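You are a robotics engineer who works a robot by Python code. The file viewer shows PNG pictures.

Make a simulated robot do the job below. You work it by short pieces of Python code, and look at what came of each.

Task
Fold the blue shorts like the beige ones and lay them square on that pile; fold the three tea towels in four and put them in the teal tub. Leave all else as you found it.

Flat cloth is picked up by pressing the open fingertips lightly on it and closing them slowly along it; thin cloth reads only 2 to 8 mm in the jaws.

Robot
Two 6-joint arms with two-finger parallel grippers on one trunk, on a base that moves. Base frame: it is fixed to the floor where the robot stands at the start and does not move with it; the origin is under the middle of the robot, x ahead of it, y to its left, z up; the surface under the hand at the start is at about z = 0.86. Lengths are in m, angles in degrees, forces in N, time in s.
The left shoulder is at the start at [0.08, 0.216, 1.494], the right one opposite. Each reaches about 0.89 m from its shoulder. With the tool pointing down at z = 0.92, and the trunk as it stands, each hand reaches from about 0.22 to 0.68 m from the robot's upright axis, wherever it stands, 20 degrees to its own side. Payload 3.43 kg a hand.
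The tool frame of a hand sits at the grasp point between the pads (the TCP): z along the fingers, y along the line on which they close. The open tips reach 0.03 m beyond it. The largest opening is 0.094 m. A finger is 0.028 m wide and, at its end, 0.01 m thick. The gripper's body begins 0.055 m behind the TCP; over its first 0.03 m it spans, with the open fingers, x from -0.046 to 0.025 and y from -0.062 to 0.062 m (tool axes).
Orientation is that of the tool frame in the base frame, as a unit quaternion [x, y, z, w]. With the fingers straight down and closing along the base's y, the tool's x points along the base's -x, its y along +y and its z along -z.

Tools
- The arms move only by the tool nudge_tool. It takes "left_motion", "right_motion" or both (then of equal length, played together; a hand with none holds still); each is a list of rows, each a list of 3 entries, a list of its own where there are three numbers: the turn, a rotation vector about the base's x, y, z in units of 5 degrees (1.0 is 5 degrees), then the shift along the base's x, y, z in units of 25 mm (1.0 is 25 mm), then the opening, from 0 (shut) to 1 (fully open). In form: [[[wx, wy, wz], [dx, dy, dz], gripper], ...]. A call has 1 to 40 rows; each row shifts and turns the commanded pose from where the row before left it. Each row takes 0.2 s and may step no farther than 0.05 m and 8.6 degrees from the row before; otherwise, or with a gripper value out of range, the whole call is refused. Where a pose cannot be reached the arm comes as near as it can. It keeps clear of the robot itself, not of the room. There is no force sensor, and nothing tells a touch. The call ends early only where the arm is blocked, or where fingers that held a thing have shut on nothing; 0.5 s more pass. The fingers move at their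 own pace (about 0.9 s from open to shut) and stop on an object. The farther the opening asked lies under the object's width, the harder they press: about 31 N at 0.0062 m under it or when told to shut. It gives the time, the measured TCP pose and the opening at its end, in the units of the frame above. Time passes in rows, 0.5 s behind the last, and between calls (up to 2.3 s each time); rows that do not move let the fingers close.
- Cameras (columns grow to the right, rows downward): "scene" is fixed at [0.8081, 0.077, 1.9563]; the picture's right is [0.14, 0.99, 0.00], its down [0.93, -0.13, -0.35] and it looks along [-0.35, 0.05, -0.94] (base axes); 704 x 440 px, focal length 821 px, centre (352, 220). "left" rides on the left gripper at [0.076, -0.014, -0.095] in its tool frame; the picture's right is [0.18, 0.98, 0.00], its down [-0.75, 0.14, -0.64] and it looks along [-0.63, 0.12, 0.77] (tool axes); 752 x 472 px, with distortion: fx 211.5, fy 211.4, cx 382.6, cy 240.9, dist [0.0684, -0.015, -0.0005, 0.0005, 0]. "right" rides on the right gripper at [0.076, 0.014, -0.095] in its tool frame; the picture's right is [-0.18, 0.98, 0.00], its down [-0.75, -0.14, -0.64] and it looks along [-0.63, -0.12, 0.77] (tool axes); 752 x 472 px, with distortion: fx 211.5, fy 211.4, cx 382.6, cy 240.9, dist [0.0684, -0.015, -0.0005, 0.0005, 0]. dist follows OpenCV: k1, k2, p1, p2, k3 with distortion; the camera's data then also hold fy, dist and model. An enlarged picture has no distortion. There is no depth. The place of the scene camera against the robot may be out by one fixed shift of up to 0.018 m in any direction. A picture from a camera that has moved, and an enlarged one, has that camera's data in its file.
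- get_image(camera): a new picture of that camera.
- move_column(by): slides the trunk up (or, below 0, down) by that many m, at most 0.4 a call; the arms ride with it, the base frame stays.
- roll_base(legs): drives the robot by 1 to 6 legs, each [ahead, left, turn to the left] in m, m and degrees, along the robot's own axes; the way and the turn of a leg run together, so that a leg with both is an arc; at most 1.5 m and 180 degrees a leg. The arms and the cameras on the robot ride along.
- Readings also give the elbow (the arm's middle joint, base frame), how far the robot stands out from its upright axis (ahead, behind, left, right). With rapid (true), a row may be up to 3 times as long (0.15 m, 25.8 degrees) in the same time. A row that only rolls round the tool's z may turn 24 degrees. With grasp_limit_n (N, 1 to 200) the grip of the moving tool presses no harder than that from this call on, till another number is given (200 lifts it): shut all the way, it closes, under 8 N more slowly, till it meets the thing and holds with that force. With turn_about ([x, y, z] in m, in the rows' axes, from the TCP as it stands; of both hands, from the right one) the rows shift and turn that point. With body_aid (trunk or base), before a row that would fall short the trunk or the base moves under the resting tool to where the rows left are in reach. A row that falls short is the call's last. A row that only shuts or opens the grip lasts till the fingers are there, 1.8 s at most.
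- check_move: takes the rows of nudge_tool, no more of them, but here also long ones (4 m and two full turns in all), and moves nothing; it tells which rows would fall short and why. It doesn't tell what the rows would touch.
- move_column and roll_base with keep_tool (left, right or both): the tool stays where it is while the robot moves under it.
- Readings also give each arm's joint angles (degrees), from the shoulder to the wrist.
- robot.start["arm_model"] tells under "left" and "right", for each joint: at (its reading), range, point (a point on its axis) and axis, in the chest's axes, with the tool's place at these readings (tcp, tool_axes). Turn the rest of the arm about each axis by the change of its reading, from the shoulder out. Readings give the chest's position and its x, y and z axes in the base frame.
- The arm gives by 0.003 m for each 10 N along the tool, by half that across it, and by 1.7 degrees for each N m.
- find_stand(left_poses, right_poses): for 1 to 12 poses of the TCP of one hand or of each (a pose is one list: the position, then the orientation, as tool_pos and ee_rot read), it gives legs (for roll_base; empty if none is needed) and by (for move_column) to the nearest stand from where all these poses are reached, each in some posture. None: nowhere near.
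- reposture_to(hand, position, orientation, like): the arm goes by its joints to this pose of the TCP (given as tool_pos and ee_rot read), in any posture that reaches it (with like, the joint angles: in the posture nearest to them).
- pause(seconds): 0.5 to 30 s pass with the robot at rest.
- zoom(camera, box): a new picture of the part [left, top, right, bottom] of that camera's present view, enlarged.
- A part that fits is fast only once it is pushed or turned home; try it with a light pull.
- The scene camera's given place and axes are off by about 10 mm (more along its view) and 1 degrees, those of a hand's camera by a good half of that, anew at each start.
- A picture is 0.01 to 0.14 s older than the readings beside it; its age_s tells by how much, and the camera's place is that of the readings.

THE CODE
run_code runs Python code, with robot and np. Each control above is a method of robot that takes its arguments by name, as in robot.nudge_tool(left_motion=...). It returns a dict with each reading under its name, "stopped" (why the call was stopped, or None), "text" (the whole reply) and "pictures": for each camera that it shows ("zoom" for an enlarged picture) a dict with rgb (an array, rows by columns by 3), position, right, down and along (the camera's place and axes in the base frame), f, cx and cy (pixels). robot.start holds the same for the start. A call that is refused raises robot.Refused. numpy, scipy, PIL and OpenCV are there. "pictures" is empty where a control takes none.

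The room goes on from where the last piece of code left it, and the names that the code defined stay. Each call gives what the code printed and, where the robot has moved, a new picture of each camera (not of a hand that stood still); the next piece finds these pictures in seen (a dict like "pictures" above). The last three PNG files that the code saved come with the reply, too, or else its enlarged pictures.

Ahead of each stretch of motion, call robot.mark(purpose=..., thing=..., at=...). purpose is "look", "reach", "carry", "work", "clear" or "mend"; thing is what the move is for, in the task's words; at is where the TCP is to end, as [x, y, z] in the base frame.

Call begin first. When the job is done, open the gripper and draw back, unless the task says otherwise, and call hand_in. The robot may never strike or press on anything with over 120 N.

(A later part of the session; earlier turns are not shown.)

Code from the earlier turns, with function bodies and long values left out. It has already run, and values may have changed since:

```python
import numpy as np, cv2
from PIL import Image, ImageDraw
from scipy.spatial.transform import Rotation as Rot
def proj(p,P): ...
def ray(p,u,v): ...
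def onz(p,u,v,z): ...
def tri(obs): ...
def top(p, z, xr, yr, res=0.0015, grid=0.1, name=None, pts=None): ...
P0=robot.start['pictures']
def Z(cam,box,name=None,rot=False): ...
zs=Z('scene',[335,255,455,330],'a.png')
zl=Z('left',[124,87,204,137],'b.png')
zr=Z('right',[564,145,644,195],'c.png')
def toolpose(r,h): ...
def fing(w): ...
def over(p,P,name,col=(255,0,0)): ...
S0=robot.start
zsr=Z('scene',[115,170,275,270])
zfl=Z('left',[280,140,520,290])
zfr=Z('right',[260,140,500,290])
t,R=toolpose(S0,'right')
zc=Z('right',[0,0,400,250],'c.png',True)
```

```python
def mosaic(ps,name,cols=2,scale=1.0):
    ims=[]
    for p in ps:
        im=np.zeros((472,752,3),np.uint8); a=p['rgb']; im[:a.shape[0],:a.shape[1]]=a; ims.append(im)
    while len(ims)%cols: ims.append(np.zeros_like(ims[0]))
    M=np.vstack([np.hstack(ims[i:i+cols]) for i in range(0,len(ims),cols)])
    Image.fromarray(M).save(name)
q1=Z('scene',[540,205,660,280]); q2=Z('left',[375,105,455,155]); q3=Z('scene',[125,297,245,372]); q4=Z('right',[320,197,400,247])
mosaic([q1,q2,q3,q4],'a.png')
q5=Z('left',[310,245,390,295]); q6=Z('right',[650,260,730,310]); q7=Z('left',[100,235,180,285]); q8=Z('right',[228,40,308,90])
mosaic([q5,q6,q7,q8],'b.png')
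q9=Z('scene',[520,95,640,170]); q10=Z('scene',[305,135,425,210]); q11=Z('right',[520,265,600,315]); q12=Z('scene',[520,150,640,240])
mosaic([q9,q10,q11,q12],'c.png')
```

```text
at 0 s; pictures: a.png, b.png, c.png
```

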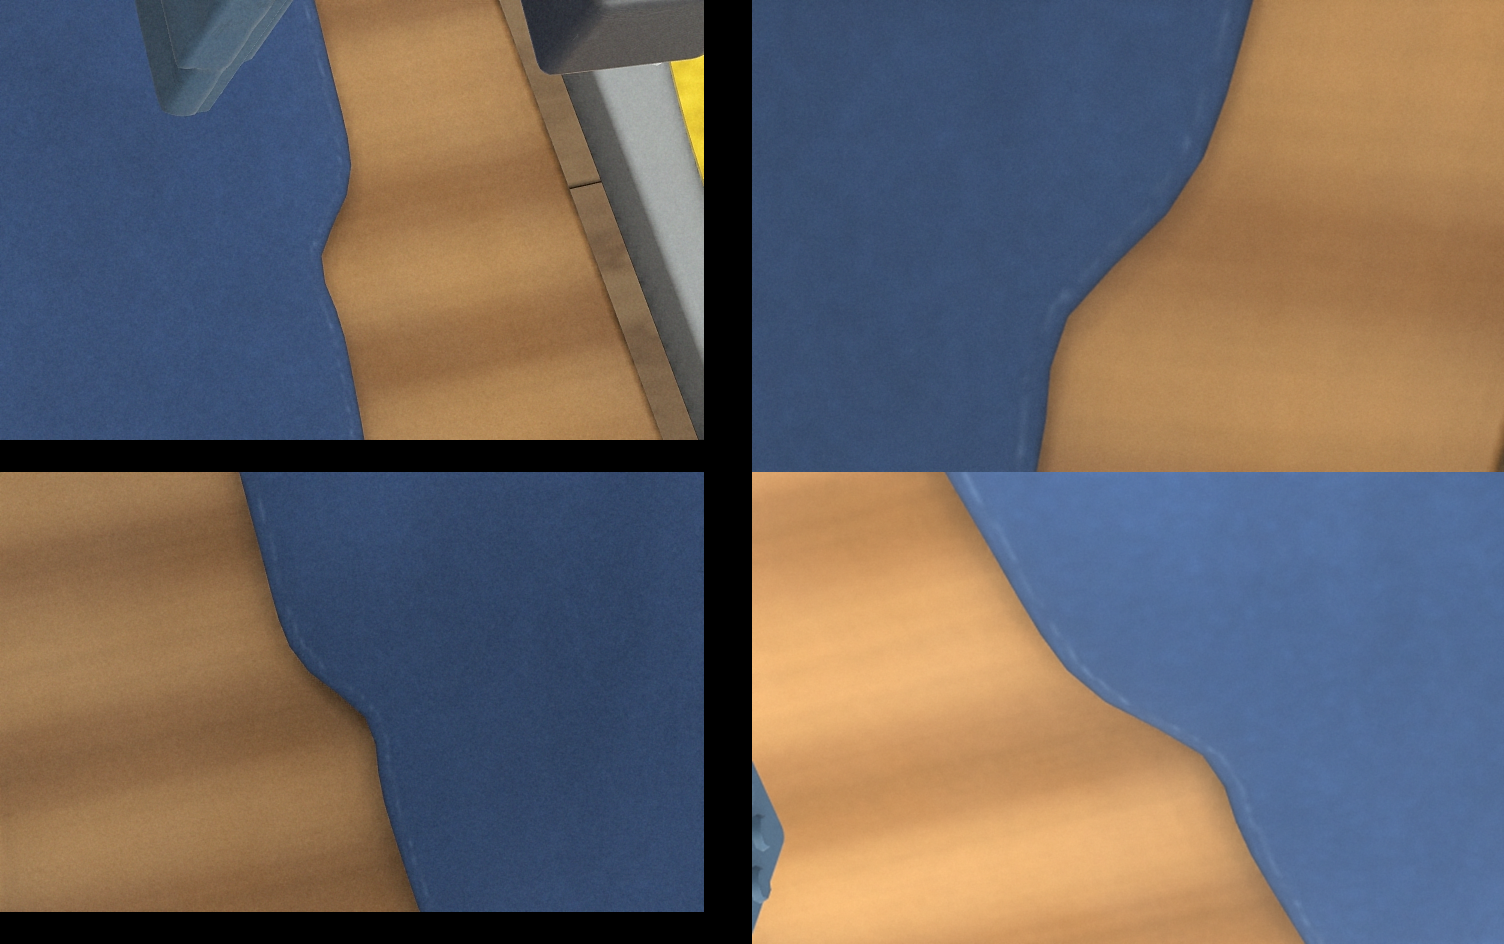

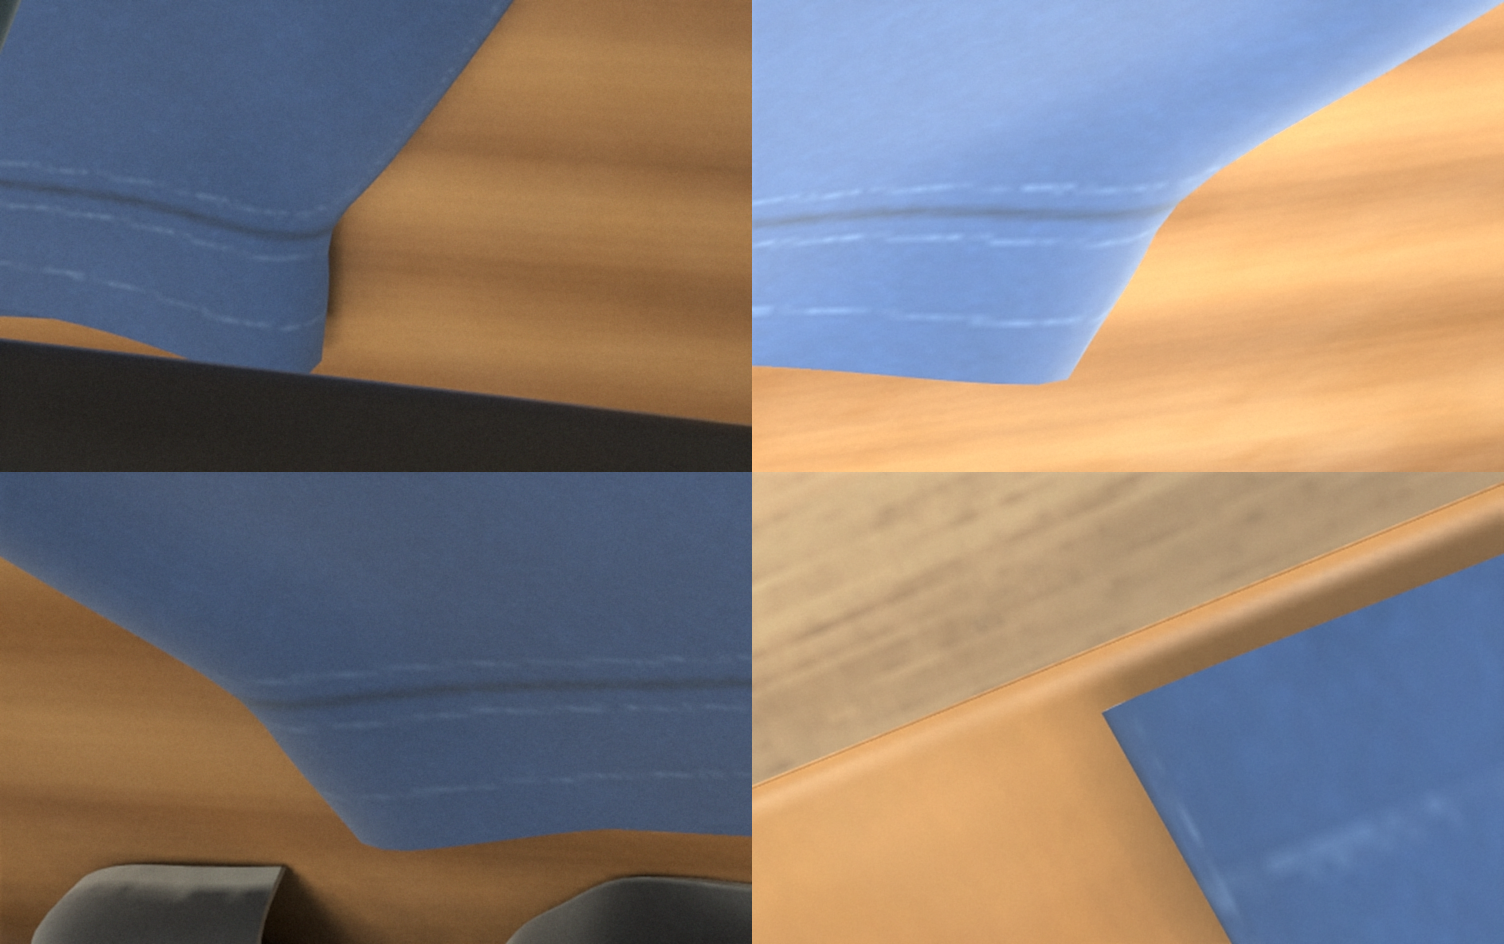

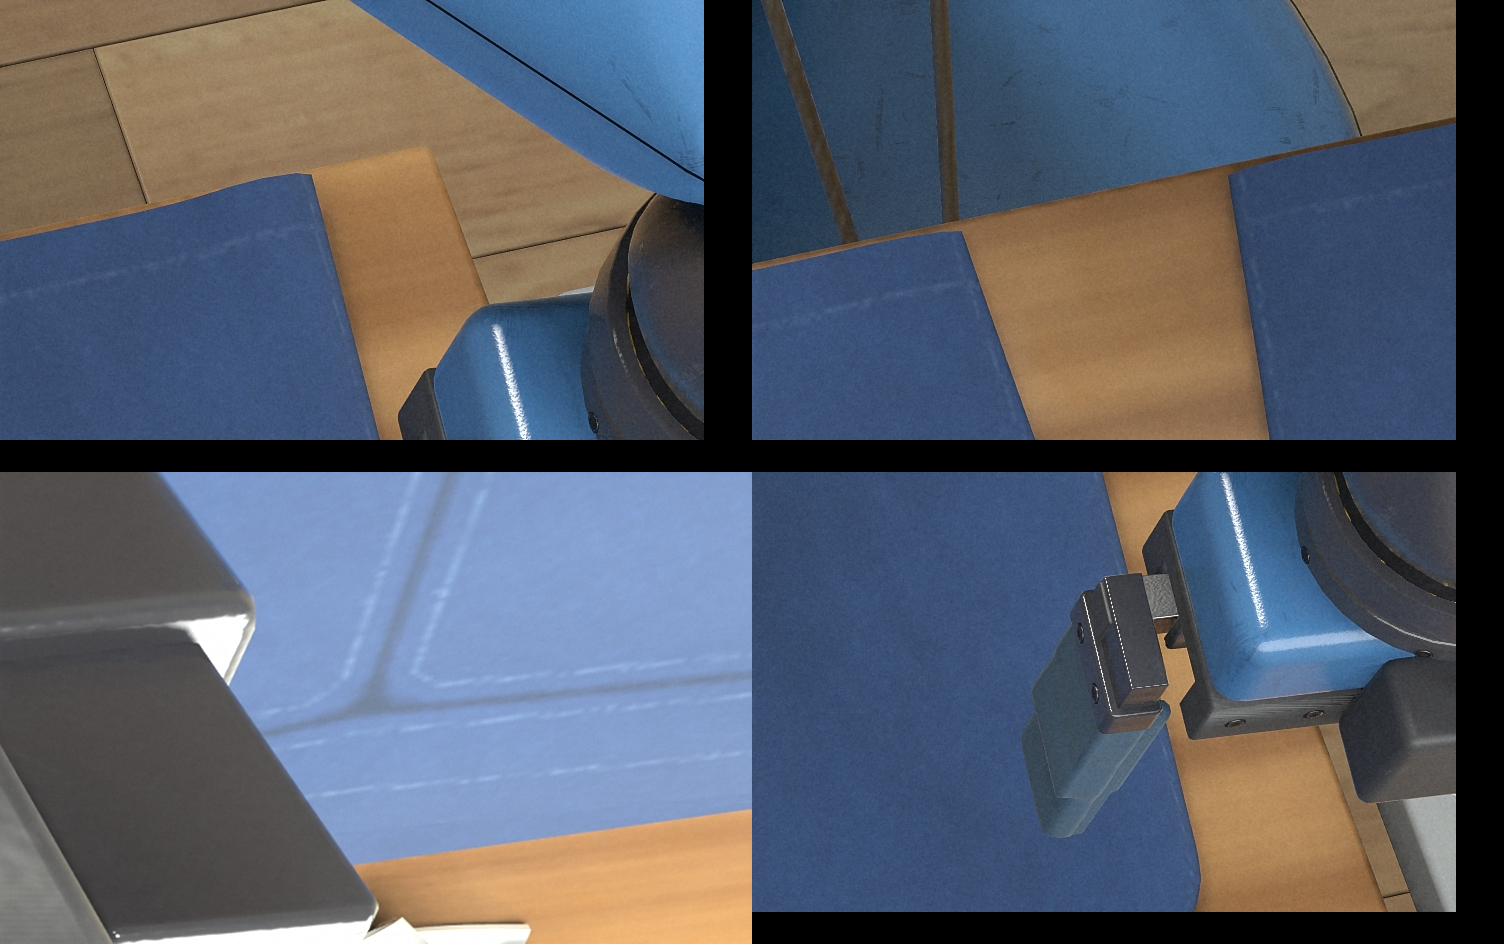

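```python
from scipy.optimize import least_squares
CAL={c:np.zeros(6) for c in('scene','left','right')}
def corr(p,cam,d=None):
    d=CAL[cam] if d is None else d
    q=dict(p); B=np.stack([p['right'],p['down'],p['along']],1)
    U,_,Vt=np.linalg.svd(B); B=U@Vt
    q['position']=p['position']+B@d[:3]
    B2=B@Rot.from_rotvec(d[3:]).as_matrix()
    q['right'],q['down'],q['along']=B2[:,0],B2[:,1],B2[:,2]
    return q
OBS=[] # (name,cam,pic,u,v,sigma_px)
def ob(n,cam,p,u,v,s=3): OBS.append((n,cam,{k:x for k,x in p.items() if k!='rgb'},u,v,s))
ob('crotch','scene',zs,350,219);ob('crotch','left',zl,361,244);ob('crotch','right',zr,384,239)
ob('ln1','scene',q1,322,257);ob('ln1','left',q2,318,316)
ob('ln2','scene',q1,347,196,4);ob('ln2','left',q2,414,214,5)
ob('rn1','scene',q3,368,245);ob('rn1','right',q4,451,284)
ob('wl','left',q5,321,362,4);ob('wl','right',q6,318,377,5)
ob('wl2','left',q5,330,232,4);ob('wl2','right',q6,418,208,5)
FO=[] # finger obs: cam,pic,hand pose,(sx,sy),u,v,w
def fo(cam,p,r,h,sx,sy,u,v,s=3): FO.append((cam,{k:x for k,x in p.items() if k!='rgb'},toolpose(r,h),sx,sy,u,v,r[h+'_grip_width'],s))
for a in [(1,-1,124,117),(-1,-1,126,238),(1,1,591,196),(-1,1,541,296)]: fo('left',zfl,S0,'left',*a)
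for a in [(1,-1,156,208),(-1,-1,196,300),(1,1,583,140),(-1,1,582,249)]: fo('right',zfr,S0,'right',*a)
fo('scene',zsr,S0,'right',-1,-1,181,386,4); fo('scene',zsr,S0,'right',-1,1,515,341,4); fo('scene',q1,S0,'left',-1,-1,208,111,5)
PLANE={'crotch':0.004,'ln1':0.003,'ln2':0.003,'rn1':0.004,'wl':0.004,'wl2':0.005}
def bundle(verbose=True):
    names=sorted({o[0] for o in OBS}); cams=['scene','left','right']
    X0=[]
    for n in names:
        oo=[(corr(o[2],o[1]),o[3],o[4]) for o in OBS if o[0]==n]
        X0.append(tri(oo)[0] if len(oo)>1 else onz(*oo[0],0.86))
    x0=np.concatenate([CAL[c] for c in cams]+[[0.014,0,0.03,0.86]]+X0)
    def res(x):
        D={c:x[6*i:6*i+6] for i,c in enumerate(cams)}; fx,fy,fz,zt=x[18:22]; X=x[22:].reshape(-1,3); r=[]
        for n,c,p,u,v,s in OBS: r+=list((proj(corr(p,c,D[c]),X[names.index(n)])-[u,v])/s)
        for c,p,(t,R),sx,sy,u,v,w,s in FO: r+=list((proj(corr(p,c,D[c]),t+R.apply([sx*fx,sy*(w/2+fy),fz]))-[u,v])/s)
        r+=list(D['scene'][:3]/[0.012,0.012,0.018])+list(D['scene'][3:]/np.radians(0.7))
        for c in('left','right'): r+=list(D[c][:3]/0.0035)+list(D[c][3:]/np.radians(0.45))
        r+=[(fx-0.014)/0.001,fy/0.001,(fz-0.03)/0.001,(zt-0.86)/0.01]
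        for n,s in PLANE.items():
            if n in names: r.append((X[names.index(n)][2]-zt)/s)
        return np.array(r)
    o=least_squares(res,x0,x_scale=0.01); x=o.x
    for i,c in enumerate(cams): CAL[c]=x[6*i:6*i+6]
    cov=np.linalg.inv(o.jac.T@o.jac); sd=np.sqrt(np.diag(cov))
    if verbose:
        for c in cams: print(c,np.round(CAL[c][:3]*1000,1),np.round(np.degrees(CAL[c][3:]),2))
        print('finger,zt',np.round(x[18:22],4),np.round(sd[18:22],4),'cost',round(o.cost,1),'n',len(o.fun))
        for i,n in enumerate(names): print(n,np.round(x[22+3*i:25+3*i],4),np.round(sd[22+3*i:25+3*i],4))
        print(np.round(o.fun[:2*len(OBS)+2*len(FO)],1))
    return {n:x[22+3*i:25+3*i] for i,n in enumerate(names)}
PT=bundle()
```

```text
scene [-9.8 -0.3  3.4] [-0.41 -0.72 -0.92]
left [-5.6 -0.2  3.7] [-0.27 -0.34  0.5 ]
right [ 2.8  0.9 -7.9] [ 0.59  0.05 -0.59]
finger,zt [1.360e-02 1.000e-04 3.030e-02 8.587e-01] [0.0003 0.0004 0.0009 0.0028] cost 14.3 n 76
crotch [0.5143 0.1555 0.8563] [0.001  0.0009 0.0019]
ln1 [0.4868 0.4432 0.8579] [0.0011 0.0011 0.003 ]
ln2 [0.4724 0.4525 0.858 ] [0.0011 0.0013 0.0034]
rn1 [ 0.5439 -0.1308  0.8582] [0.0011 0.0009 0.0021]
wl [0.7874 0.3796 0.8643] [0.0033 0.0015 0.0031]
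wl2 [0.7484 0.3785 0.8582] [0.0029 0.0014 0.003 ]
[-0.6  0.4  0.1 -0.3  0.3  0.2  0.2 -0.1 -0.1  0.   0.  -0.1 -0.1  0.1
 -0.1 -0.   0.1 -0.  -0.   0.9 -0.1 -1.1  0.1 -0.5  0.   0.5  0.1  0.6
  0.  -0.3 -0.2 -0.4 -0.2  0.3 -0.7 -0.1  0.1  0.7  0.2 -0.1  0.1 -0.3
  0.6 -0.6  0.1  0.8  0.  -0.5]
at 0 s; pictures: none, as the robot has not moved
```

```python
ZT=0.858
def M(p,cam,u,v,z=ZT): return np.round(onz(corr(p,cam),u,v,z),4)
print('hem L outer',M(q9,'scene',311,175,0.862),'table corner',M(q9,'scene',430,146,0.857))
print('hem R inner',M(q10,'scene',961-752,232),'hem L inner',M(q10,'scene',1229-752,176))
print('hem R outer',M(q8,'right',1102-752,712-472))
print('waist R',M(q7,'left',365,846-472,0.862),'band R',M(q7,'left',252,706-472))
print('seam x band',M(q11,'right',372,707-472))
print('table FR',M(zc,'right',752-680,472-163,0.857))
zb1=Z('left',[0,200,125,330])
for n,(u,v) in dict(pile_nl_top=(703,375),pile_fl=(243,40),pile_fr=(545,48),band_r=(620,90)).items():
    for z in (0.875,0.885,0.895): print(n,M(zb1,'left',752-u,472-v,z))
print('pile_nl_bot',M(zb1,'left',752-585,472-376,0.866),'table far right',M(zb1,'left',752-640,472-60,0.857))
top(corr(zb1,'left'),0.885,(0.55,1.1),(-0.6,0.2),0.0008,name='a.png')
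top(corr(P0['scene'],'scene'),ZT,(0.2,0.85),(-0.45,0.7),0.001,name='b.png')
```

```text
hem L outer [0.2951 0.4529 0.862 ] table corner [0.2885 0.4863 0.857 ]
hem R inner [0.3298 0.1028 0.858 ] hem L inner [0.3231 0.1707 0.858 ]
hem R outer [ 0.357  -0.1823  0.858 ]
waist R [ 0.8245 -0.0107  0.862 ] band R [ 0.7878 -0.0168  0.858 ]
seam x band [0.7389 0.1764 0.858 ]
table FR [ 0.3861 -0.503   0.857 ]
pile_nl_top [ 0.7249 -0.1723  0.875 ]
pile_nl_top [ 0.7137 -0.1517  0.885 ]
pile_nl_top [ 0.7025 -0.1311  0.895 ]
pile_fl [ 0.985  -0.1414  0.875 ]
pile_fl [ 0.9643 -0.1219  0.885 ]
pile_fl [ 0.9437 -0.1025  0.895 ]
pile_fr [ 1.0066 -0.3192  0.875 ]
pile_fr [ 0.9852 -0.2933  0.885 ]
pile_fr [ 0.9638 -0.2674  0.895 ]
band_r [ 0.9618 -0.3242  0.875 ]
band_r [ 0.942  -0.2982  0.885 ]
band_r [ 0.9222 -0.2721  0.895 ]
pile_nl_bot [ 0.7255 -0.1402  0.866 ] table far right [ 1.0391 -0.4141  0.857 ]
at 0 s; pictures: a.png, b.png
```

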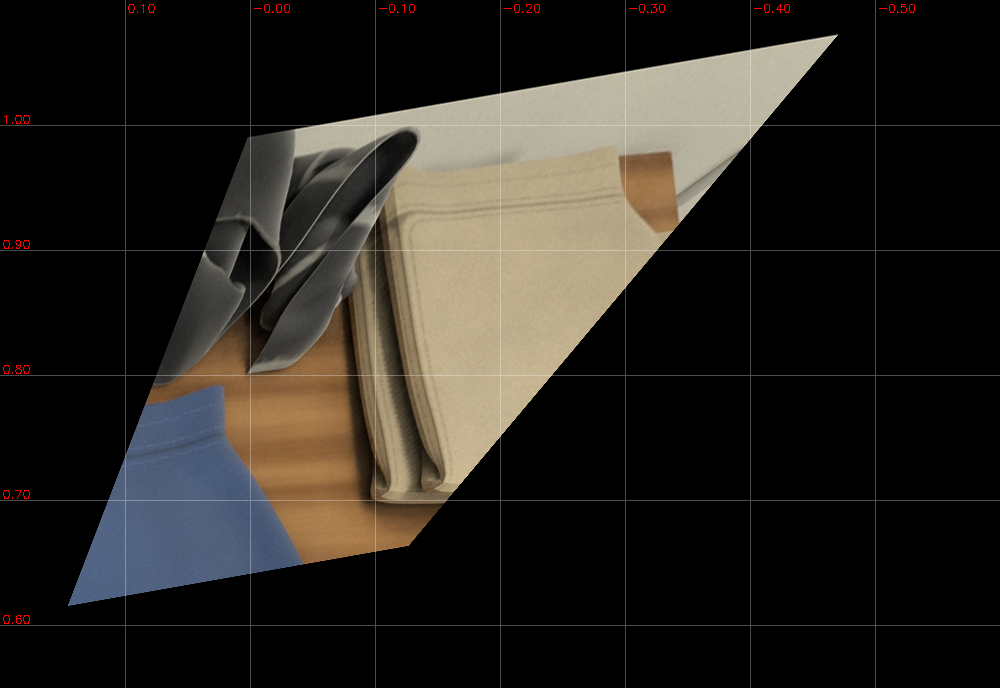

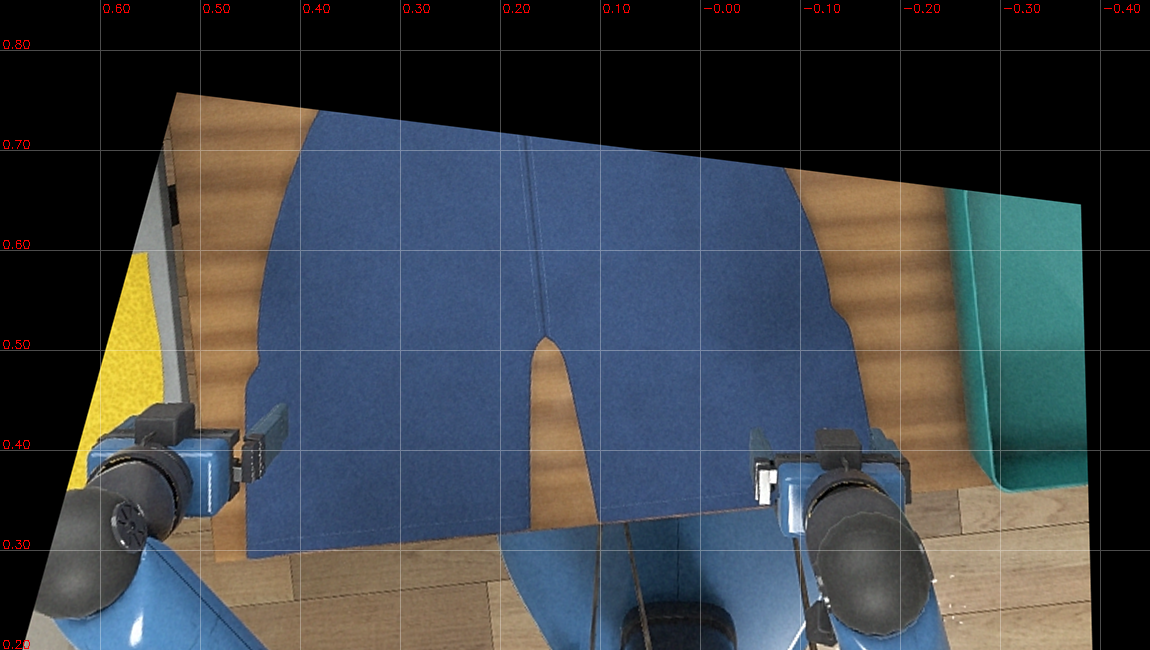

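```python
TH=np.radians(5.6); U=np.array([np.cos(TH),np.sin(TH),0]); V=np.array([-np.sin(TH),np.cos(TH),0]); EZ=np.array([0,0,1.])
def W(u,v,z=0): return u*U+v*V+z*EZ
def T(p): p=np.asarray(p,float); return np.round(np.array([p[...,0]*U[0]+p[...,1]*U[1],p[...,0]*V[0]+p[...,1]*V[1],p[...,2]]).T,4)
RT=Rot.from_euler('z',TH)
DOWN=Rot.from_quat([0,1,0,0])
def ori(yaw=0,tf=0,tl=0):
    # table frame: yaw about vertical, then tf: fingers lean to point forward(+u), tl: fingers point to left(+v)
    return RT*Rot.from_euler('x',tl,degrees=True)*Rot.from_euler('y',-tf,degrees=True)*Rot.from_euler('z',yaw,degrees=True)*DOWN
L1,L2=0.3641,0.3198; A1,A2=np.radians(5.83),np.radians(6.63)
def ik(h,stand,zc,p,R):
    # stand: x,y,heading(rad) in base frame
    s=1 if h=='left' else -1
    Rb=Rot.from_euler('z',stand[2]); o=np.array([stand[0],stand[1],zc])
    sh=np.array([0.0797,s*0.2156,0]); Rl=(Rb.inv()*R).as_matrix(); pl=Rb.inv().apply(p-o)
    w=pl-0.205*Rl[:,2]; d=w-sh; r=np.hypot(d[0],d[1]); psi=np.arctan2(d[1],d[0]); D=np.hypot(r,d[2])
    c=(D*D-L1*L1-L2*L2)/(2*L1*L2); ok=abs(c)<=1; b=np.arccos(np.clip(c,-1,1))
    a=np.arctan2(r,-d[2])-np.arctan2(L2*np.sin(b),L1+L2*np.cos(b))
    q2=a-A1; q4=b+A1+A2; e=np.array([np.cos(psi),np.sin(psi),0])
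    el=sh+L1*(np.sin(a)*e-np.cos(a)*EZ); f=np.sin(q2+q4)*e-np.cos(q2+q4)*EZ
    n=np.array([np.sin(psi),-np.cos(psi),0]); up=np.cross(n,f)
    tz=Rl[:,2]; q6=-np.arccos(np.clip(f@tz,-1,1)); 
    roll=np.arctan2(-(tz@n),-(tz@up))  # about f
    n2=Rot.from_rotvec(f*roll).apply(n); 
    q7=np.arctan2(np.cross(-n2,Rl[:,1])@tz,(-n2)@Rl[:,1])
    q=np.degrees([s*psi,q2,0,q4,-s*roll,q6,-s*q7])
    m=min(107-abs(q[0]),q[1]+66,124-q[1],147-q[3],(q[3]-25),115-abs(q[5]),172-abs(q[6]),164-abs(q[4]))
    if not ok: m=-100*(D-L1-L2)-20
    g=lambda x:Rb.apply(x)+o
    return dict(q=q,m=m,sh=g(sh),el=g(el),w=g(w),tcp=np.array(p),R=R,D=D)
for h in('left','right'):
    t,R=toolpose(S0,h); r=ik(h,(0,0,0),1.4937,t,R); print(np.round(r['q'],1),np.round(r['el'],3),r['m'])
def segd(a,b,c,d):
    t=np.linspace(0,1,9)[:,None]; A=a+t*(b-a); B=c+t*(d-c)
    return np.min(np.linalg.norm(A[:,None]-B[None],axis=-1))
def caps(r):
    R=r['R']; t=r['tcp']
    return [(r['sh'],r['el'],0.06),(r['el'],r['w'],0.05),(r['w'],t+R.apply([0,0,-0.1]),0.05),(t+R.apply([0,0.04,-0.08]),t+R.apply([0,-0.04,-0.08]),0.04),(t+R.apply([0.08,0,-0.1]),t+R.apply([0,0,-0.1]),0.03),(t+R.apply([0,0,-0.06]),t+R.apply([0,0,0.01]),0.03)]
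def clear(a,b): return min(segd(x[0],x[1],y[0],y[1])-x[2]-y[2] for x in caps(a) for y in caps(b))
def st(u,v,hd): p=W(u,v); return (p[0],p[1],TH+np.radians(hd))
import itertools
def ev(near,far,stand,zc,pn,pf,tfn,tff,tl=0):
    a=ik(near,stand,zc,W(*pn),ori(0,tfn,tl)); b=ik(far,stand,zc,W(*pf),ori(0,tff,tl))
    if min(a['m'],b['m'])<3: return None
    return a,b,clear(a,b)
for near,far,hds in(('left','right',(20,30,40,50)),('right','left',(0,-20,-30,-40,-50))):
  for hd in hds:
    for zc in (1.3,1.37,1.44):
      for tff in (15,25):
        out=[]
        for nm,pn,pf,tl in(('s',(0.375,0.40,0.885),(0.775,0.285,0.885),0),('e',(0.375,-0.195,0.89),(0.775,-0.08,0.89),30)):
            vs=[]
            for v in np.arange(-0.6,0.8,0.05):
                r=ev(near,far,st(0.09,v,hd),zc,pn,pf,0,tff,tl)
                if r and r[2]>0.03: vs.append(round(v,2))
            out.append((min(vs),max(vs)) if vs else None)
        if all(out): print(near,hd,zc,tff,[(float(a),float(b)) for a,b in out])
```

```text
[ 2.60e+01  1.88e+01  0.00e+00  9.64e+01 -1.00e-01 -1.15e+02 -2.60e+01] [0.216 0.282 1.163] -0.04972310840790328
[ -18.     6.8    0.   103.4   -0.  -110.1   18. ] [ 0.155 -0.191  1.138] 4.889460383859401
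left 30 1.44 15 [(0.1, 0.4), (-0.35, -0.35)]
left 40 1.37 15 [(0.0, 0.35), (-0.45, -0.45)]
left 40 1.37 25 [(-0.05, 0.3), (-0.5, -0.5)]
left 40 1.44 15 [(0.05, 0.35), (-0.4, -0.4)]
left 50 1.37 15 [(-0.05, 0.3), (-0.5, -0.5)]
left 50 1.37 25 [(-0.1, 0.3), (-0.55, -0.5)]
left 50 1.44 15 [(0.0, 0.3), (-0.45, -0.45)]
left 50 1.44 25 [(-0.05, 0.3), (-0.45, -0.45)]
right -20 1.44 25 [(0.45, 0.45), (-0.3, -0.05)]
right -30 1.37 15 [(0.55, 0.55), (-0.15, 0.0)]
right -30 1.37 25 [(0.55, 0.55), (-0.15, 0.0)]
right -30 1.44 25 [(0.5, 0.5), (-0.25, 0.0)]
right -40 1.37 15 [(0.55, 0.6), (-0.15, 0.0)]
right -40 1.37 25 [(0.6, 0.6), (-0.15, 0.0)]
right -40 1.44 15 [(0.5, 0.55), (-0.25, 0.05)]
right -40 1.44 25 [(0.55, 0.55), (-0.2, 0.05)]
right -50 1.37 15 [(0.6, 0.65), (-0.1, 0.0)]
right -50 1.37 25 [(0.6, 0.65), (-0.1, 0.0)]
right -50 1.44 15 [(0.55, 0.6), (-0.2, 0.1)]
right -50 1.44 25 [(0.6, 0.6), (-0.15, 0.15)]
at 0 s; pictures: none, as the robot has not moved
```

```python
def ev2(stand,zc,pn,pf,Rn,Rf):
    a=ik('left',stand,zc,W(*pn),Rn); b=ik('right',stand,zc,W(*pf),Rf)
    if min(a['m'],b['m'])<3: return None
    return a,b,clear(a,b)
for u0 in (0.05,0.08):
  for hd in (25,35,45):
    for zc in (1.36,1.42):
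      for tff in (15,25):
        out=[]
        for pn,pf,Rn,Rf in(((0.375,0.40,0.885),(0.775,0.285,0.885),ori(0,0,0),ori(0,tff,0)),((0.375,-0.195,0.89),(0.775,-0.08,0.89),ori(0,10,10),ori(0,25,20))):
            vs=[]
            for v in np.arange(-0.55,0.4,0.025):
                r=ev2(st(u0,v,hd),zc,pn,pf,Rn,Rf)
                if r and r[2]>0.03: vs.append(round(v,3))
            out.append((min(vs),max(vs)) if vs else None)
        if all(out): print(u0,hd,zc,tff,[(float(a),float(b)) for a,b in out])
```

```text
0.05 25 1.36 15 [(0.375, 0.375), (-0.35, -0.35)]
0.05 25 1.36 25 [(0.375, 0.375), (-0.35, -0.35)]
0.05 25 1.42 15 [(0.175, 0.375), (-0.3, -0.3)]
0.05 25 1.42 25 [(0.125, 0.375), (-0.3, -0.3)]
0.05 35 1.36 15 [(0.05, 0.35), (-0.4, -0.35)]
0.05 35 1.36 25 [(0.0, 0.35), (-0.4, -0.35)]
0.05 35 1.42 15 [(0.1, 0.375), (-0.35, -0.325)]
0.05 35 1.42 25 [(0.05, 0.375), (-0.35, -0.325)]
0.05 45 1.36 15 [(-0.025, 0.325), (-0.475, -0.375)]
0.05 45 1.36 25 [(-0.05, 0.3), (-0.475, -0.375)]
0.05 45 1.42 15 [(0.025, 0.325), (-0.425, -0.375)]
0.05 45 1.42 25 [(0.0, 0.325), (-0.425, -0.375)]
0.08 25 1.42 15 [(0.125, 0.375), (-0.325, -0.3)]
0.08 25 1.42 25 [(0.075, 0.375), (-0.325, -0.3)]
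0.08 35 1.36 15 [(0.0, 0.35), (-0.45, -0.35)]
0.08 35 1.36 25 [(-0.025, 0.35), (-0.45, -0.35)]
0.08 35 1.42 15 [(0.05, 0.375), (-0.4, -0.325)]
0.08 35 1.42 25 [(0.025, 0.375), (-0.4, -0.325)]
0.08 45 1.36 15 [(-0.05, 0.325), (-0.5, -0.35)]
0.08 45 1.36 25 [(-0.075, 0.3), (-0.5, -0.35)]
0.08 45 1.42 15 [(0.0, 0.35), (-0.45, -0.35)]
0.08 45 1.42 25 [(-0.025, 0.325), (-0.45, -0.35)]
at 0 s; pictures: none, as the robot has not moved
```

```python
res=[]
for u0 in (0.08,0.12):
  for hd in (20,30,40,50):
    for zc in (1.3,1.35,1.40,1.45):
      for v0 in np.arange(-0.25,0.15,0.025):
        sd=st(u0,v0,hd)
        r=ev2(sd,zc,(0.375,0.385,0.885),(0.76,0.275,0.885),ori(0,0,0),ori(0,25,0))
        if not r: continue
        e=ik('left',sd,zc,W(0.375,-0.17,0.89),ori(0,0,0))
        if e['m']<3: continue
        best=None
        for vh in np.arange(0.1,-0.2,-0.02):
            r=ev2(sd,zc,(0.375,vh,0.89+max(0,min(0.1,(vh+0.17)*0.7))),(0.76,-0.06,0.89),ori(0,0,0),ori(0,20,25))
            if r and r[2]>0.025: best=vh
        if best is not None: res.append((round(best,2),u0,round(v0,3),hd,zc,round(e['q'][0]),round(e['m'])))
res.sort(); 
for r in res[:25]: print([float(x) for x in r])
```

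```text
at 0 s; pictures: none, as the robot has not moved
```

```python
for sd,zc in((st(0.1,-0.05,30),1.36),(st(0.1,0.0,30),1.42),(st(0.12,-0.1,35),1.33),(st(0.1,0.1,25),1.42),(st(0.08,-0.32,35),1.42)):
    print('stand',T([sd[0],sd[1],0]),np.degrees(sd[2]-TH),zc)
    for h,p,R in(('left',(0.375,0.385,0.885),ori()),('right',(0.76,0.275,0.885),ori(0,25)),('left',(0.375,0.1,1.1),ori()),('left',(0.375,0.1,1.1),ori(0,30)),('right',(0.76,0.1,1.03),ori(0,25)),('left',(0.375,-0.17,0.89),ori()),('right',(0.76,-0.06,0.89),ori(0,20,25))):
        r=ik(h,sd,zc,W(*p),R); print('  ',h,p,np.round(r['q']),round(r['m']),round(r['D'],3),'elbow',T(r['el']))
```

```text
stand [ 0.1  -0.05  0.  ] 29.999999999999996 1.36
   left (0.375, 0.385, 0.885) [   4.    5.    0.  107.    0. -113.  -34.] 2 0.463 elbow [0.1188 0.2148 1.0025]
   right (0.76, 0.275, 0.885) [-20.  54.   0.  23. -21. -62.  58.] -2 0.681 elbow [0.4792 0.044  1.1768]
   left (0.375, 0.1, 1.1) [ -44.   20.    0.  136.    0. -155.   14.] -40 0.328 elbow [0.2139 0.1393 1.0316]
   left (0.375, 0.1, 1.1) [ -50.    4.    0.  152.  -12. -127.   10.] -12 0.239 elbow [0.1208 0.155  1.0014]
   right (0.76, 0.1, 1.03) [  -7.   30.    0.   95.  -15. -104.   30.] 11 0.516 elbow [ 0.4476 -0.069   1.065 ]
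   left (0.375, -0.17, 0.89) [ -78.   19.    0.   89.    0. -108.   48.] 7 0.537 elbow [0.1648 0.0622 1.0302]
   right (0.76, -0.06, 0.89) [ 22.  10.   0.  96.  21. -82.  14.] 33 0.511 elbow [ 0.3775 -0.1833  1.0104]
stand [0.1 0.  0. ] 29.999999999999996 1.42
   left (0.375, 0.385, 0.885) [  -3.   -1.    0.  103.    0. -102.  -27.] 13 0.482 elbow [0.091  0.2416 1.0574]
   right (0.76, 0.275, 0.885) [-17.  45.   0.  30. -21. -59.  55.] 5 0.676 elbow [0.4701 0.0588 1.1899]
   left (0.375, 0.1, 1.1) [ -52.   13.    0.  130.    0. -143.   22.] -28 0.357 elbow [0.169  0.1831 1.0749]
   left (0.375, 0.1, 1.1) [ -61.   -3.    0.  144.  -16. -113.   21.] 2 0.285 elbow [0.0745 0.2186 1.0562]
   right (0.76, 0.1, 1.03) [ -2.  22.   0.  96. -13. -96.  28.] 19 0.51 elbow [ 0.421  -0.0571  1.0979]
   left (0.375, -0.17, 0.89) [-82.  25.   0.  70.   0. -94.  52.] 21 0.601 elbow [0.1767 0.0806 1.1071]
   right (0.76, -0.06, 0.89) [ 29.   9.   0.  87.  24. -75.   3.] 40 0.545 elbow [ 0.3701 -0.1456  1.0681]
stand [ 0.12 -0.1   0.  ] 35.0 1.33
   left (0.375, 0.385, 0.885) [   5.   11.    0.  105.    0. -116.  -40.] -1 0.474 elbow [0.1442 0.1916 0.9822]
   right (0.76, 0.275, 0.885) [-19.  53.   0.  31. -21. -70.  59.] 6 0.675 elbow [0.4911 0.022  1.1417]
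   left (0.375, 0.1, 1.1) [ -39.   24.    0.  138.    0. -162.    4.] -47 0.315 elbow [0.2423 0.1095 1.0142]
   left (0.375, 0.1, 1.1) [ -41.   10.    0.  156.   -4. -136.    2.] -21 0.218 elbow [0.1582 0.1121 0.9791]
   right (0.76, 0.1, 1.03) [  -7.   32.    0.   97.  -18. -110.   33.] 5 0.505 elbow [ 0.4744 -0.0807  1.0425]
   left (0.375, -0.17, 0.89) [ -78.   15.    0.  101.    0. -116.   43.] -1 0.489 elbow [0.1544 0.0357 0.9887]
   right (0.76, -0.06, 0.89) [ 22.   8.   0. 105.  18. -86.  21.] 29 0.473 elbow [ 0.3908 -0.2117  0.9757]
stand [0.1 0.1 0. ] 24.999999999999996 1.42
   left (0.375, 0.385, 0.885) [ -14.   -9.    0.  111.    0. -103.  -11.] 12 0.445 elbow [0.0626 0.3256 1.0564]
   right (0.76, 0.275, 0.885) [-14.  30.   0.  56. -17. -68.  43.] 31 0.635 elbow [0.43   0.0752 1.1266]
   left (0.375, 0.1, 1.1) [ -63.   17.    0.  123.    0. -140.   38.] -25 0.39 elbow [0.1924 0.2423 1.0844]
   left (0.375, 0.1, 1.1) [ -75.    4.    0.  135.  -25. -116.   34.] -1 0.331 elbow [0.1214 0.2809 1.0614]
   right (0.76, 0.1, 1.03) [  3.  18.   0. 102.  -9. -97.  19.] 18 0.486 elbow [ 0.4009 -0.0074  1.0873]
   left (0.375, -0.17, 0.89) [-85.  42.   0.  40.   0. -82.  60.] 15 0.664 elbow [0.2179 0.0967 1.1753]
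   right (0.76, -0.06, 0.89) [ 36.  12.   0.  82.  27. -79.  -8.] 36 0.561 elbow [ 0.3757 -0.0827  1.0743]
stand [ 0.08 -0.32  0.  ] 35.0 1.42
   left (0.375, 0.385, 0.885) [ 19.  53.   0.  18.   0. -71. -54.] -7 0.683 elbow [0.2054 0.1533 1.2307]
   right (0.76, 0.275, 0.885) [-26.  61.   0.  12. -24. -63.  70.] -42 0.901 elbow [ 0.4323 -0.1577  1.2789]
   left (0.375, 0.1, 1.1) [  -6.   21.    0.  117.    0. -138.  -29.] -23 0.421 elbow [ 0.1646 -0.0177  1.0949]
   left (0.375, 0.1, 1.1) [   3.    7.    0.  131.   20. -113.  -26.] 2 0.35 elbow [ 0.0849 -0.0478  1.0649]
   right (0.76, 0.1, 1.03) [-19.  68.   0.  12. -22. -66.  60.] -23 0.713 elbow [ 0.4754 -0.1697  1.3158]
   left (0.375, -0.17, 0.89) [ -47.    1.    0.  102.    0. -103.   12.] 12 0.486 elbow [ 0.0637 -0.1063  1.0584]
   right (0.76, -0.06, 0.89) [ -1.  29.   0.  58.   8. -56.  38.] 33 0.632 elbow [ 0.4363 -0.3279  1.1209]
at 0 s; pictures: none, as the robot has not moved
```

```python
VF=0.1035
UN,UFar=0.375,0.775
RN,RF=0.419-0.042-VF,0.303-0.042-VF   # grip to fold line
uC=UN+(UFar-UN)*RN/(RN-RF); print(RN,RF,uC)
def rotC(p,phi,C):
    R=Rot.from_euler('z',phi,degrees=True); return C+R.apply(np.asarray(p)-C)
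def foldkeys(phi,hn,hf,tn=25,tff=22,uC=uC):
    C=W(uC,VF)
    a=rotC(W(UN,VF,ZT+0.03+hn),-phi/2,C); b=rotC(W(UFar,VF,ZT+0.03+hf),-phi/2,C)
    Rz=Rot.from_euler('z',phi,degrees=True)
    k0=(W(UN,VF+RN,0.885),ori(0,0,0),W(UFar,VF+RF,0.888),ori(0,tff,0))
    k1=(a,ori(-phi/2,tn,0),b,ori(-phi/2,tff,0))
    k2=(rotC(a,phi,C),Rz*k1[1],rotC(b,phi,C),Rz*k1[3])
    k3=(W(UN,VF-RN,0.895),ori(0,10,10),W(UFar,VF-RF,0.895),ori(0,22,20))
    return C,(k0,k1,k2,k3)
res=[]
for phi in (14,17,20):
  C,K=foldkeys(phi,0.14,0.09)
  for u0 in (0.06,0.09,0.12):
    for hd in (10,15,20,25,30):
      for zc in (1.42,1.46):
        for v0 in np.arange(0.0,0.3,0.025):
            s0=st(u0,v0,hd); p1=rotC([s0[0],s0[1],0],phi,C); s1=(p1[0],p1[1],s0[2]+np.radians(phi))
            mm=[];cc=[]
            for k,s in zip(K,(s0,s0,s1,s1)):
                a=ik('left',s,zc,k[0],k[1]); b=ik('right',s,zc,k[2],k[3]); mm.append(min(a['m'],b['m']))
                if mm[-1]<1: break
                cc.append(clear(a,b))
            else: res.append((round(min(cc),3),round(min(mm)),phi,u0,round(v0,3),hd,zc,T(p1)[:2].round(3).tolist(),np.round(cc,3).tolist()))
res.sort(reverse=True)
print(len(res))
for r in res[:30]: print([x if isinstance(x,list) else float(x) for x in r])
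```

```text
0.2735 0.15750000000000003 1.3181034482758622
678
[0.138, 7.0, 20.0, 0.12, 0.0, 30.0, 1.42, [0.228, -0.404], [0.214, 0.163, 0.163, 0.138]]
[0.127, 4.0, 20.0, 0.12, 0.025, 25.0, 1.42, [0.219, -0.38], [0.21, 0.154, 0.154, 0.127]]
[0.123, 8.0, 20.0, 0.12, 0.025, 30.0, 1.46, [0.219, -0.38], [0.212, 0.157, 0.157, 0.123]]
[0.123, 7.0, 20.0, 0.12, 0.025, 30.0, 1.42, [0.219, -0.38], [0.208, 0.15, 0.15, 0.123]]
[0.115, 1.0, 20.0, 0.12, 0.05, 20.0, 1.42, [0.211, -0.356], [0.205, 0.144, 0.144, 0.115]]
[0.112, 10.0, 20.0, 0.09, 0.025, 30.0, 1.42, [0.191, -0.39], [0.204, 0.142, 0.142, 0.112]]
[0.112, 5.0, 20.0, 0.12, 0.05, 25.0, 1.46, [0.211, -0.356], [0.208, 0.148, 0.148, 0.112]]
[0.112, 4.0, 20.0, 0.12, 0.05, 25.0, 1.42, [0.211, -0.356], [0.203, 0.141, 0.141, 0.112]]
[0.107, 12.0, 20.0, 0.12, 0.05, 30.0, 1.46, [0.211, -0.356], [0.205, 0.143, 0.143, 0.107]]
[0.107, 7.0, 20.0, 0.12, 0.05, 30.0, 1.42, [0.211, -0.356], [0.202, 0.137, 0.137, 0.107]]
[0.101, 7.0, 20.0, 0.09, 0.05, 25.0, 1.42, [0.182, -0.367], [0.2, 0.133, 0.133, 0.101]]
[0.1, 6.0, 17.0, 0.12, 0.0, 30.0, 1.42, [0.203, -0.346], [0.214, 0.147, 0.147, 0.1]]
[0.1, 1.0, 20.0, 0.12, 0.075, 20.0, 1.46, [0.202, -0.333], [0.204, 0.139, 0.139, 0.1]]
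[0.099, 2.0, 20.0, 0.12, 0.075, 20.0, 1.42, [0.202, -0.333], [0.199, 0.131, 0.131, 0.099]]
[0.097, 2.0, 20.0, 0.09, 0.05, 30.0, 1.46, [0.182, -0.367], [0.203, 0.136, 0.136, 0.097]]
[0.096, 11.0, 20.0, 0.09, 0.05, 30.0, 1.42, [0.182, -0.367], [0.197, 0.128, 0.128, 0.096]]
[0.096, 10.0, 20.0, 0.12, 0.075, 25.0, 1.46, [0.202, -0.333], [0.2, 0.134, 0.134, 0.096]]
[0.095, 4.0, 20.0, 0.12, 0.075, 25.0, 1.42, [0.202, -0.333], [0.197, 0.128, 0.128, 0.095]]
[0.09, 12.0, 20.0, 0.12, 0.075, 30.0, 1.46, [0.202, -0.333], [0.198, 0.128, 0.128, 0.09]]
[0.09, 7.0, 20.0, 0.12, 0.075, 30.0, 1.42, [0.202, -0.333], [0.196, 0.124, 0.124, 0.09]]
[0.09, 3.0, 20.0, 0.09, 0.075, 20.0, 1.42, [0.174, -0.343], [0.197, 0.125, 0.125, 0.09]]
[0.089, 3.0, 17.0, 0.12, 0.025, 25.0, 1.42, [0.195, -0.322], [0.21, 0.138, 0.138, 0.089]]
[0.087, 4.0, 20.0, 0.06, 0.05, 30.0, 1.42, [0.154, -0.377], [0.196, 0.122, 0.122, 0.087]]
[0.085, 8.0, 20.0, 0.09, 0.075, 25.0, 1.42, [0.174, -0.343], [0.193, 0.12, 0.12, 0.085]]
[0.084, 8.0, 20.0, 0.12, 0.1, 20.0, 1.46, [0.194, -0.31], [0.196, 0.124, 0.124, 0.084]]
[0.084, 8.0, 17.0, 0.12, 0.025, 30.0, 1.46, [0.195, -0.322], [0.212, 0.14, 0.14, 0.084]]
[0.084, 6.0, 17.0, 0.12, 0.025, 30.0, 1.42, [0.195, -0.322], [0.208, 0.134, 0.134, 0.084]]
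[0.083, 3.0, 20.0, 0.12, 0.1, 20.0, 1.42, [0.194, -0.31], [0.192, 0.117, 0.117, 0.083]]
[0.081, 14.0, 20.0, 0.09, 0.075, 30.0, 1.46, [0.174, -0.343], [0.195, 0.122, 0.122, 0.081]]
[0.08, 11.0, 20.0, 0.09, 0.075, 30.0, 1.42, [0.174, -0.343], [0.191, 0.115, 0.115, 0.08]]
at 0 s; pictures: none, as the robot has not moved
```

```python
res=[]
for phi in (12,15,18):
  C,K=foldkeys(phi,0.14,0.09,tff=25)
  for u0 in (0.04,0.07,0.10):
    for hd in (15,20,25,30):
      for zc in (1.44,1.4937):
        for v0 in np.arange(-0.05,0.25,0.025):
            s0=st(u0,v0,hd); p1=rotC([s0[0],s0[1],0],phi,C); s1=(p1[0],p1[1],s0[2]+np.radians(phi))
            mm=[];cc=[]
            for k,s in zip(K,(s0,s0,s1,s1)):
                a=ik('left',s,zc,k[0],k[1]); b=ik('right',s,zc,k[2],k[3]); mm.append(min(a['m'],b['m']))
                if mm[-1]<4: break
                cc.append(clear(a,b))
            else:
                if min(cc)>0.035:
                    e=T(p1); res.append((round(np.hypot(e[0]-0.39,e[1]+0.48),3),round(min(cc),3),round(min(mm)),phi,u0,round(v0,3),hd,zc,e[:2].round(3).tolist()))
res.sort(reverse=True)
for r in res[:22]: print([x if isinstance(x,list) else float(x) for x in r])
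print([r for r in res if r[7]>1.49][:5])

from scipy.spatial.transform import Slerp
from scipy.interpolate import PchipInterpolator
STATE={'r':robot.start}
CMD={h:[*toolpose(robot.start,h),1.0] for h in('left','right')}
def cur(h): return toolpose(STATE['r'],h)
def stand(): 
    x,y,hd=STATE['r']['robot x, y, heading']; return (x,y,np.radians(hd))
def chestz(): return STATE['r']['chest position'][2]
def report(r):
    STATE['r']=r
    print('t',r['time'],'stopped:',r['stopped'],'| stand',T([*r['robot x, y, heading'][:2],0])[:2],round(r['robot x, y, heading'][2]-5.6,1),'zc',r['chest position'][2])
    for h in('left','right'):
        t,R=toolpose(r,h); print('  ',h,T(t),'w',r[h+'_grip_width'],'err mm',np.round((t-CMD[h][0])*1000,1),round(np.degrees((R*CMD[h][1].inv()).magnitude()),1),'q',r[h+'_joint angles'])
def sync():
    for h in('left','right'): CMD[h][0],CMD[h][1]=cur(h)
def path(h,keys,n,ease=True):
    # keys: list of (frac,pos,rot,grip); smooth through them in n rows
    p0,R0,g0=CMD[h]; f=[0]+[k[0] for k in keys]
    P=np.array([p0]+[k[1] for k in keys]); G=[g0]+[k[3] for k in keys]
    rv=np.array([[0,0,0]]+[(k[2]*R0.inv()).as_rotvec() for k in keys])
    s=np.arange(1,n+1)/n
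    if ease: s=0.5*s+0.5*(3*s**2-2*s**3)
    Pi=PchipInterpolator(f,P)(s); Ri=PchipInterpolator(f,rv)(s); Gi=np.interp(s,f,G)
    return [(Pi[i],Rot.from_rotvec(Ri[i])*R0,float(Gi[i])) for i in range(n)]
def rows(h,seq):
    p,R,g=CMD[h]; out=[]
    for q,Q,gg in seq:
        out.append([list(map(float,np.degrees((Q*R.inv()).as_rotvec())/5)),list(map(float,(q-p)/0.025)),float(np.clip(gg,0,1))]); p,R=q,Q
    return out
def hold(h,n,g=None): return [(CMD[h][0],CMD[h][1],CMD[h][2] if g is None else g)]*n
def audit(Ls=None,Rs=None,sd=None,zc=None):
    sd=sd or stand(); zc=zc or chestz(); n=len(Ls or Rs); m=[];c=[];ez=[]
    for i in range(n):
        l=Ls[i] if Ls else CMD['left']; r=Rs[i] if Rs else CMD['right']
        a=ik('left',sd,zc,l[0],l[1]); b=ik('right',sd,zc,r[0],r[1]); m.append((a['m'],b['m'])); c.append(clear(a,b)); ez.append(min(a['el'][2],b['el'][2]))
    print('margin L,R',np.round(np.min(m,0),1),'at',np.argmin(m,0),'clear',round(min(c),3),'at',int(np.argmin(c)),'elbow z',round(min(ez),3))
    for h,s in(('left',Ls),('right',Rs)):
        if s: 
            rw=rows(h,s); print('  ',h,'max step',round(max(np.linalg.norm(x[1]) for x in rw)*25,1),'mm',round(max(np.linalg.norm(x[0]) for x in rw)*5,1),'deg')
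def check(Ls=None,Rs=None):
    kw={}
    if Ls: kw['left_motion']=rows('left',Ls)
    if Rs: kw['right_motion']=rows('right',Rs)
    print(robot.check_move(**kw)['text'][:700])
def go(Ls=None,Rs=None,**kw):
    if Ls: kw['left_motion']=rows('left',Ls)
    if Rs: kw['right_motion']=rows('right',Rs)
    r=robot.nudge_tool(**kw)
    if Ls: CMD['left']=list(Ls[-1])
    if Rs: CMD['right']=list(Rs[-1])
    report(r); return r
def legto(sd):
    x,y,hd=stand(); d=Rot.from_euler('z',-hd).apply([sd[0]-x,sd[1]-y,0]); return d[0],d[1],np.degrees(sd[2]-hd)
def LL(p): return [round(float(x),3) for x in p]
```

```text
[0.329, 0.038, 7.0, 18.0, 0.1, 0.125, 15.0, 1.44, [0.153, -0.252]]
[0.329, 0.037, 13.0, 18.0, 0.1, 0.125, 25.0, 1.4937, [0.153, -0.252]]
[0.323, 0.038, 13.0, 18.0, 0.07, 0.1, 25.0, 1.44, [0.132, -0.286]]
[0.319, 0.038, 7.0, 15.0, 0.1, 0.05, 25.0, 1.44, [0.155, -0.263]]
[0.307, 0.05, 8.0, 18.0, 0.1, 0.1, 20.0, 1.44, [0.161, -0.276]]
[0.307, 0.046, 15.0, 18.0, 0.1, 0.1, 30.0, 1.4937, [0.161, -0.276]]
[0.307, 0.045, 11.0, 18.0, 0.1, 0.1, 25.0, 1.44, [0.161, -0.276]]
[0.307, 0.037, 13.0, 18.0, 0.1, 0.1, 30.0, 1.44, [0.161, -0.276]]
[0.303, 0.047, 16.0, 18.0, 0.07, 0.075, 30.0, 1.44, [0.14, -0.309]]
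[0.298, 0.049, 10.0, 15.0, 0.1, 0.025, 30.0, 1.44, [0.162, -0.288]]
[0.285, 0.067, 4.0, 18.0, 0.1, 0.075, 20.0, 1.44, [0.168, -0.3]]
[0.285, 0.064, 5.0, 18.0, 0.1, 0.075, 30.0, 1.4937, [0.168, -0.3]]
[0.285, 0.062, 10.0, 18.0, 0.1, 0.075, 25.0, 1.44, [0.168, -0.3]]
[0.285, 0.056, 12.0, 18.0, 0.1, 0.075, 30.0, 1.44, [0.168, -0.3]]
[0.283, 0.064, 5.0, 18.0, 0.07, 0.05, 30.0, 1.44, [0.148, -0.333]]
[0.265, 0.079, 7.0, 18.0, 0.1, 0.05, 25.0, 1.44, [0.176, -0.324]]
[0.265, 0.073, 12.0, 18.0, 0.1, 0.05, 30.0, 1.44, [0.176, -0.324]]
[0.245, 0.09, 10.0, 18.0, 0.1, 0.025, 30.0, 1.44, [0.184, -0.348]]
[(np.float64(0.329), np.float64(0.037), 13, 18, 0.1, np.float64(0.125), 25, 1.4937, [0.153, -0.252]), (np.float64(0.307), np.float64(0.046), 15, 18, 0.1, np.float64(0.1), 30, 1.4937, [0.161, -0.276]), (np.float64(0.285), np.float64(0.064), 5, 18, 0.1, np.float64(0.075), 30, 1.4937, [0.168, -0.3])]
at 0 s; pictures: none, as the robot has not moved
```

```python
SD0=st(0.10,0.11,27)
def rel(pose,frm,to):
    p,R=pose; dR=Rot.from_euler('z',to[2]-frm[2])
    return np.array([to[0],to[1],0])+dR.apply(p-np.array([frm[0],frm[1],0])),dR*R
pre_far=(W(0.745,0.28,0.965),ori(0,25,0))
pr,Rr=rel(pre_far,SD0,stand()); print(T(pr))
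pl=W(0.372,0.392,0.965)
Ls=path('left',[(1,pl,ori(0,0,0),0.5)],12); Rs=path('right',[(1,pr,Rr,0.5)],12)
audit(Ls,Rs); check(Ls,Rs)
```

```text
[ 0.6334 -0.202   0.965 ]
margin L,R [0.3 6.6] at [0 0] clear 0.303 at 11 elbow z 1.13
   left max step 19.0 mm 0.6 deg
   right max step 21.6 mm 3.8 deg
every row is in reach
at 0 s; pictures: scene
```

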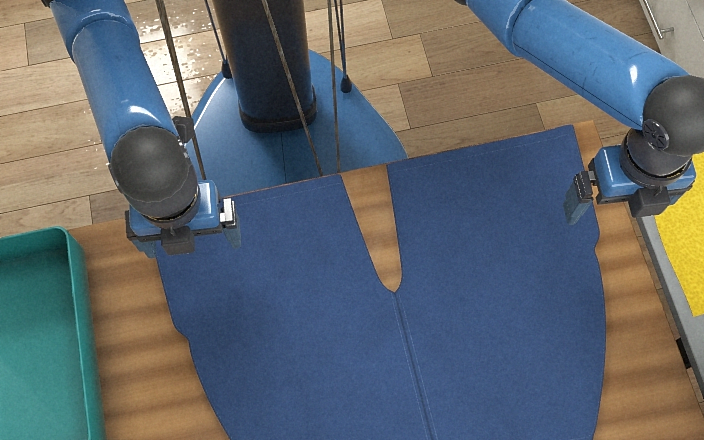

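```python
pre_far=(W(0.745,0.28,0.985),ori(0,25,0))
pr,Rr=rel(pre_far,SD0,stand())
Ls=path('left',[(1,pl,ori(0,0,0),0.5)],10); Rs=path('right',[(1,pr,Rr,0.5)],10)
robot.mark(purpose='reach',thing='blue shorts',at=LL(pl))
r1=go(Ls,Rs)
```

```text
t 2.9 stopped: None | stand [-0.0019  0.0012] -5.5 zc 1.4937
   left [0.3718 0.3918 0.9651] w 0.0471 err mm [-0.2 -0.2  0.1] 0.3 q [40.1, -4.2, 0.0, 108.1, 0.2, -103.9, -34.5]
   right [ 0.6334 -0.2018  0.9853] w 0.0465 err mm [-0.   0.2  0.3] 0.3 q [-13.2, 24.9, 0.0, 70.1, -16.1, -75.8, 41.2]
at 3 s; pictures: scene, right, left
```

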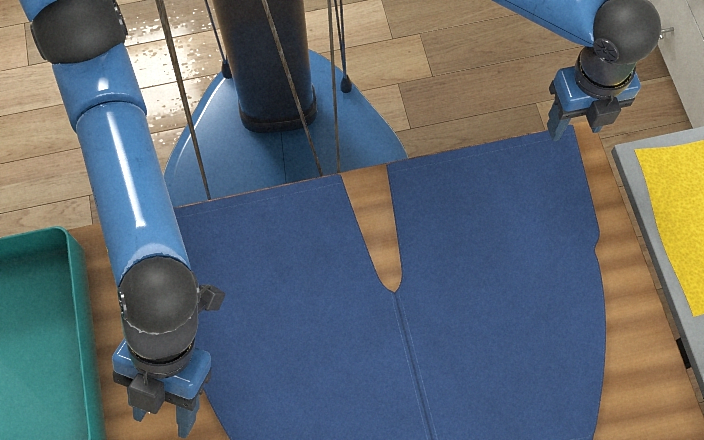

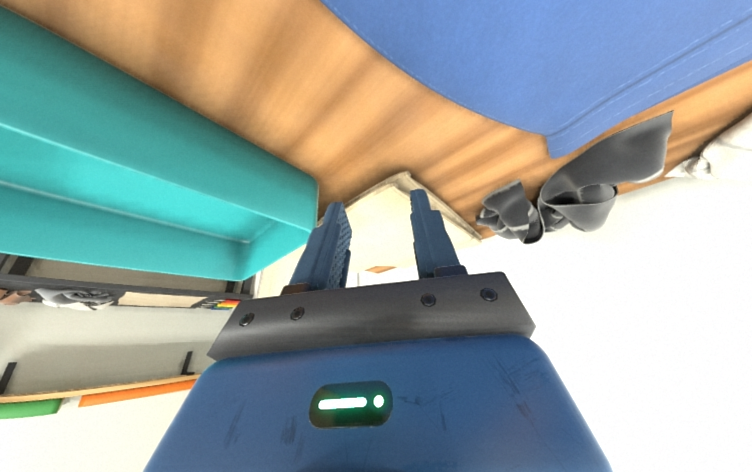

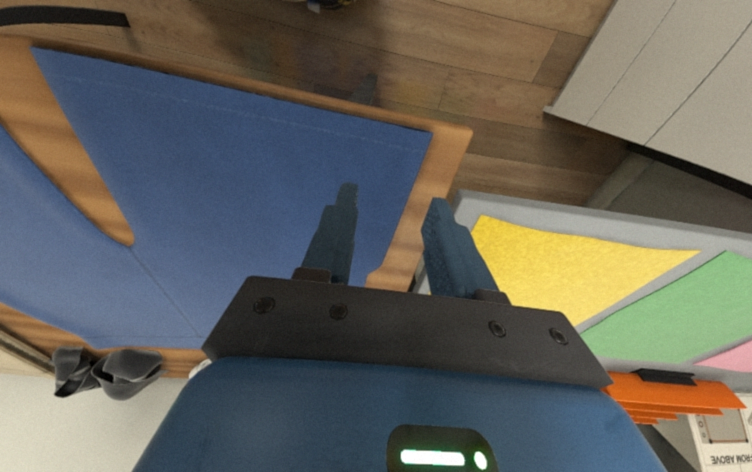

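```python
P1=dict(seen); S1=STATE['r']
a1=Z('left',[0,0,260,120],'a.png',True)
a2=Z('left',[400,0,752,260],'b.png',True)
a3=Z('right',[290,150,500,285],'c.png',True)
print(T(P1['left']['position']))
```

```text
[0.295  0.3779 1.0598]
at 3 s; pictures: a.png, b.png, c.png
```

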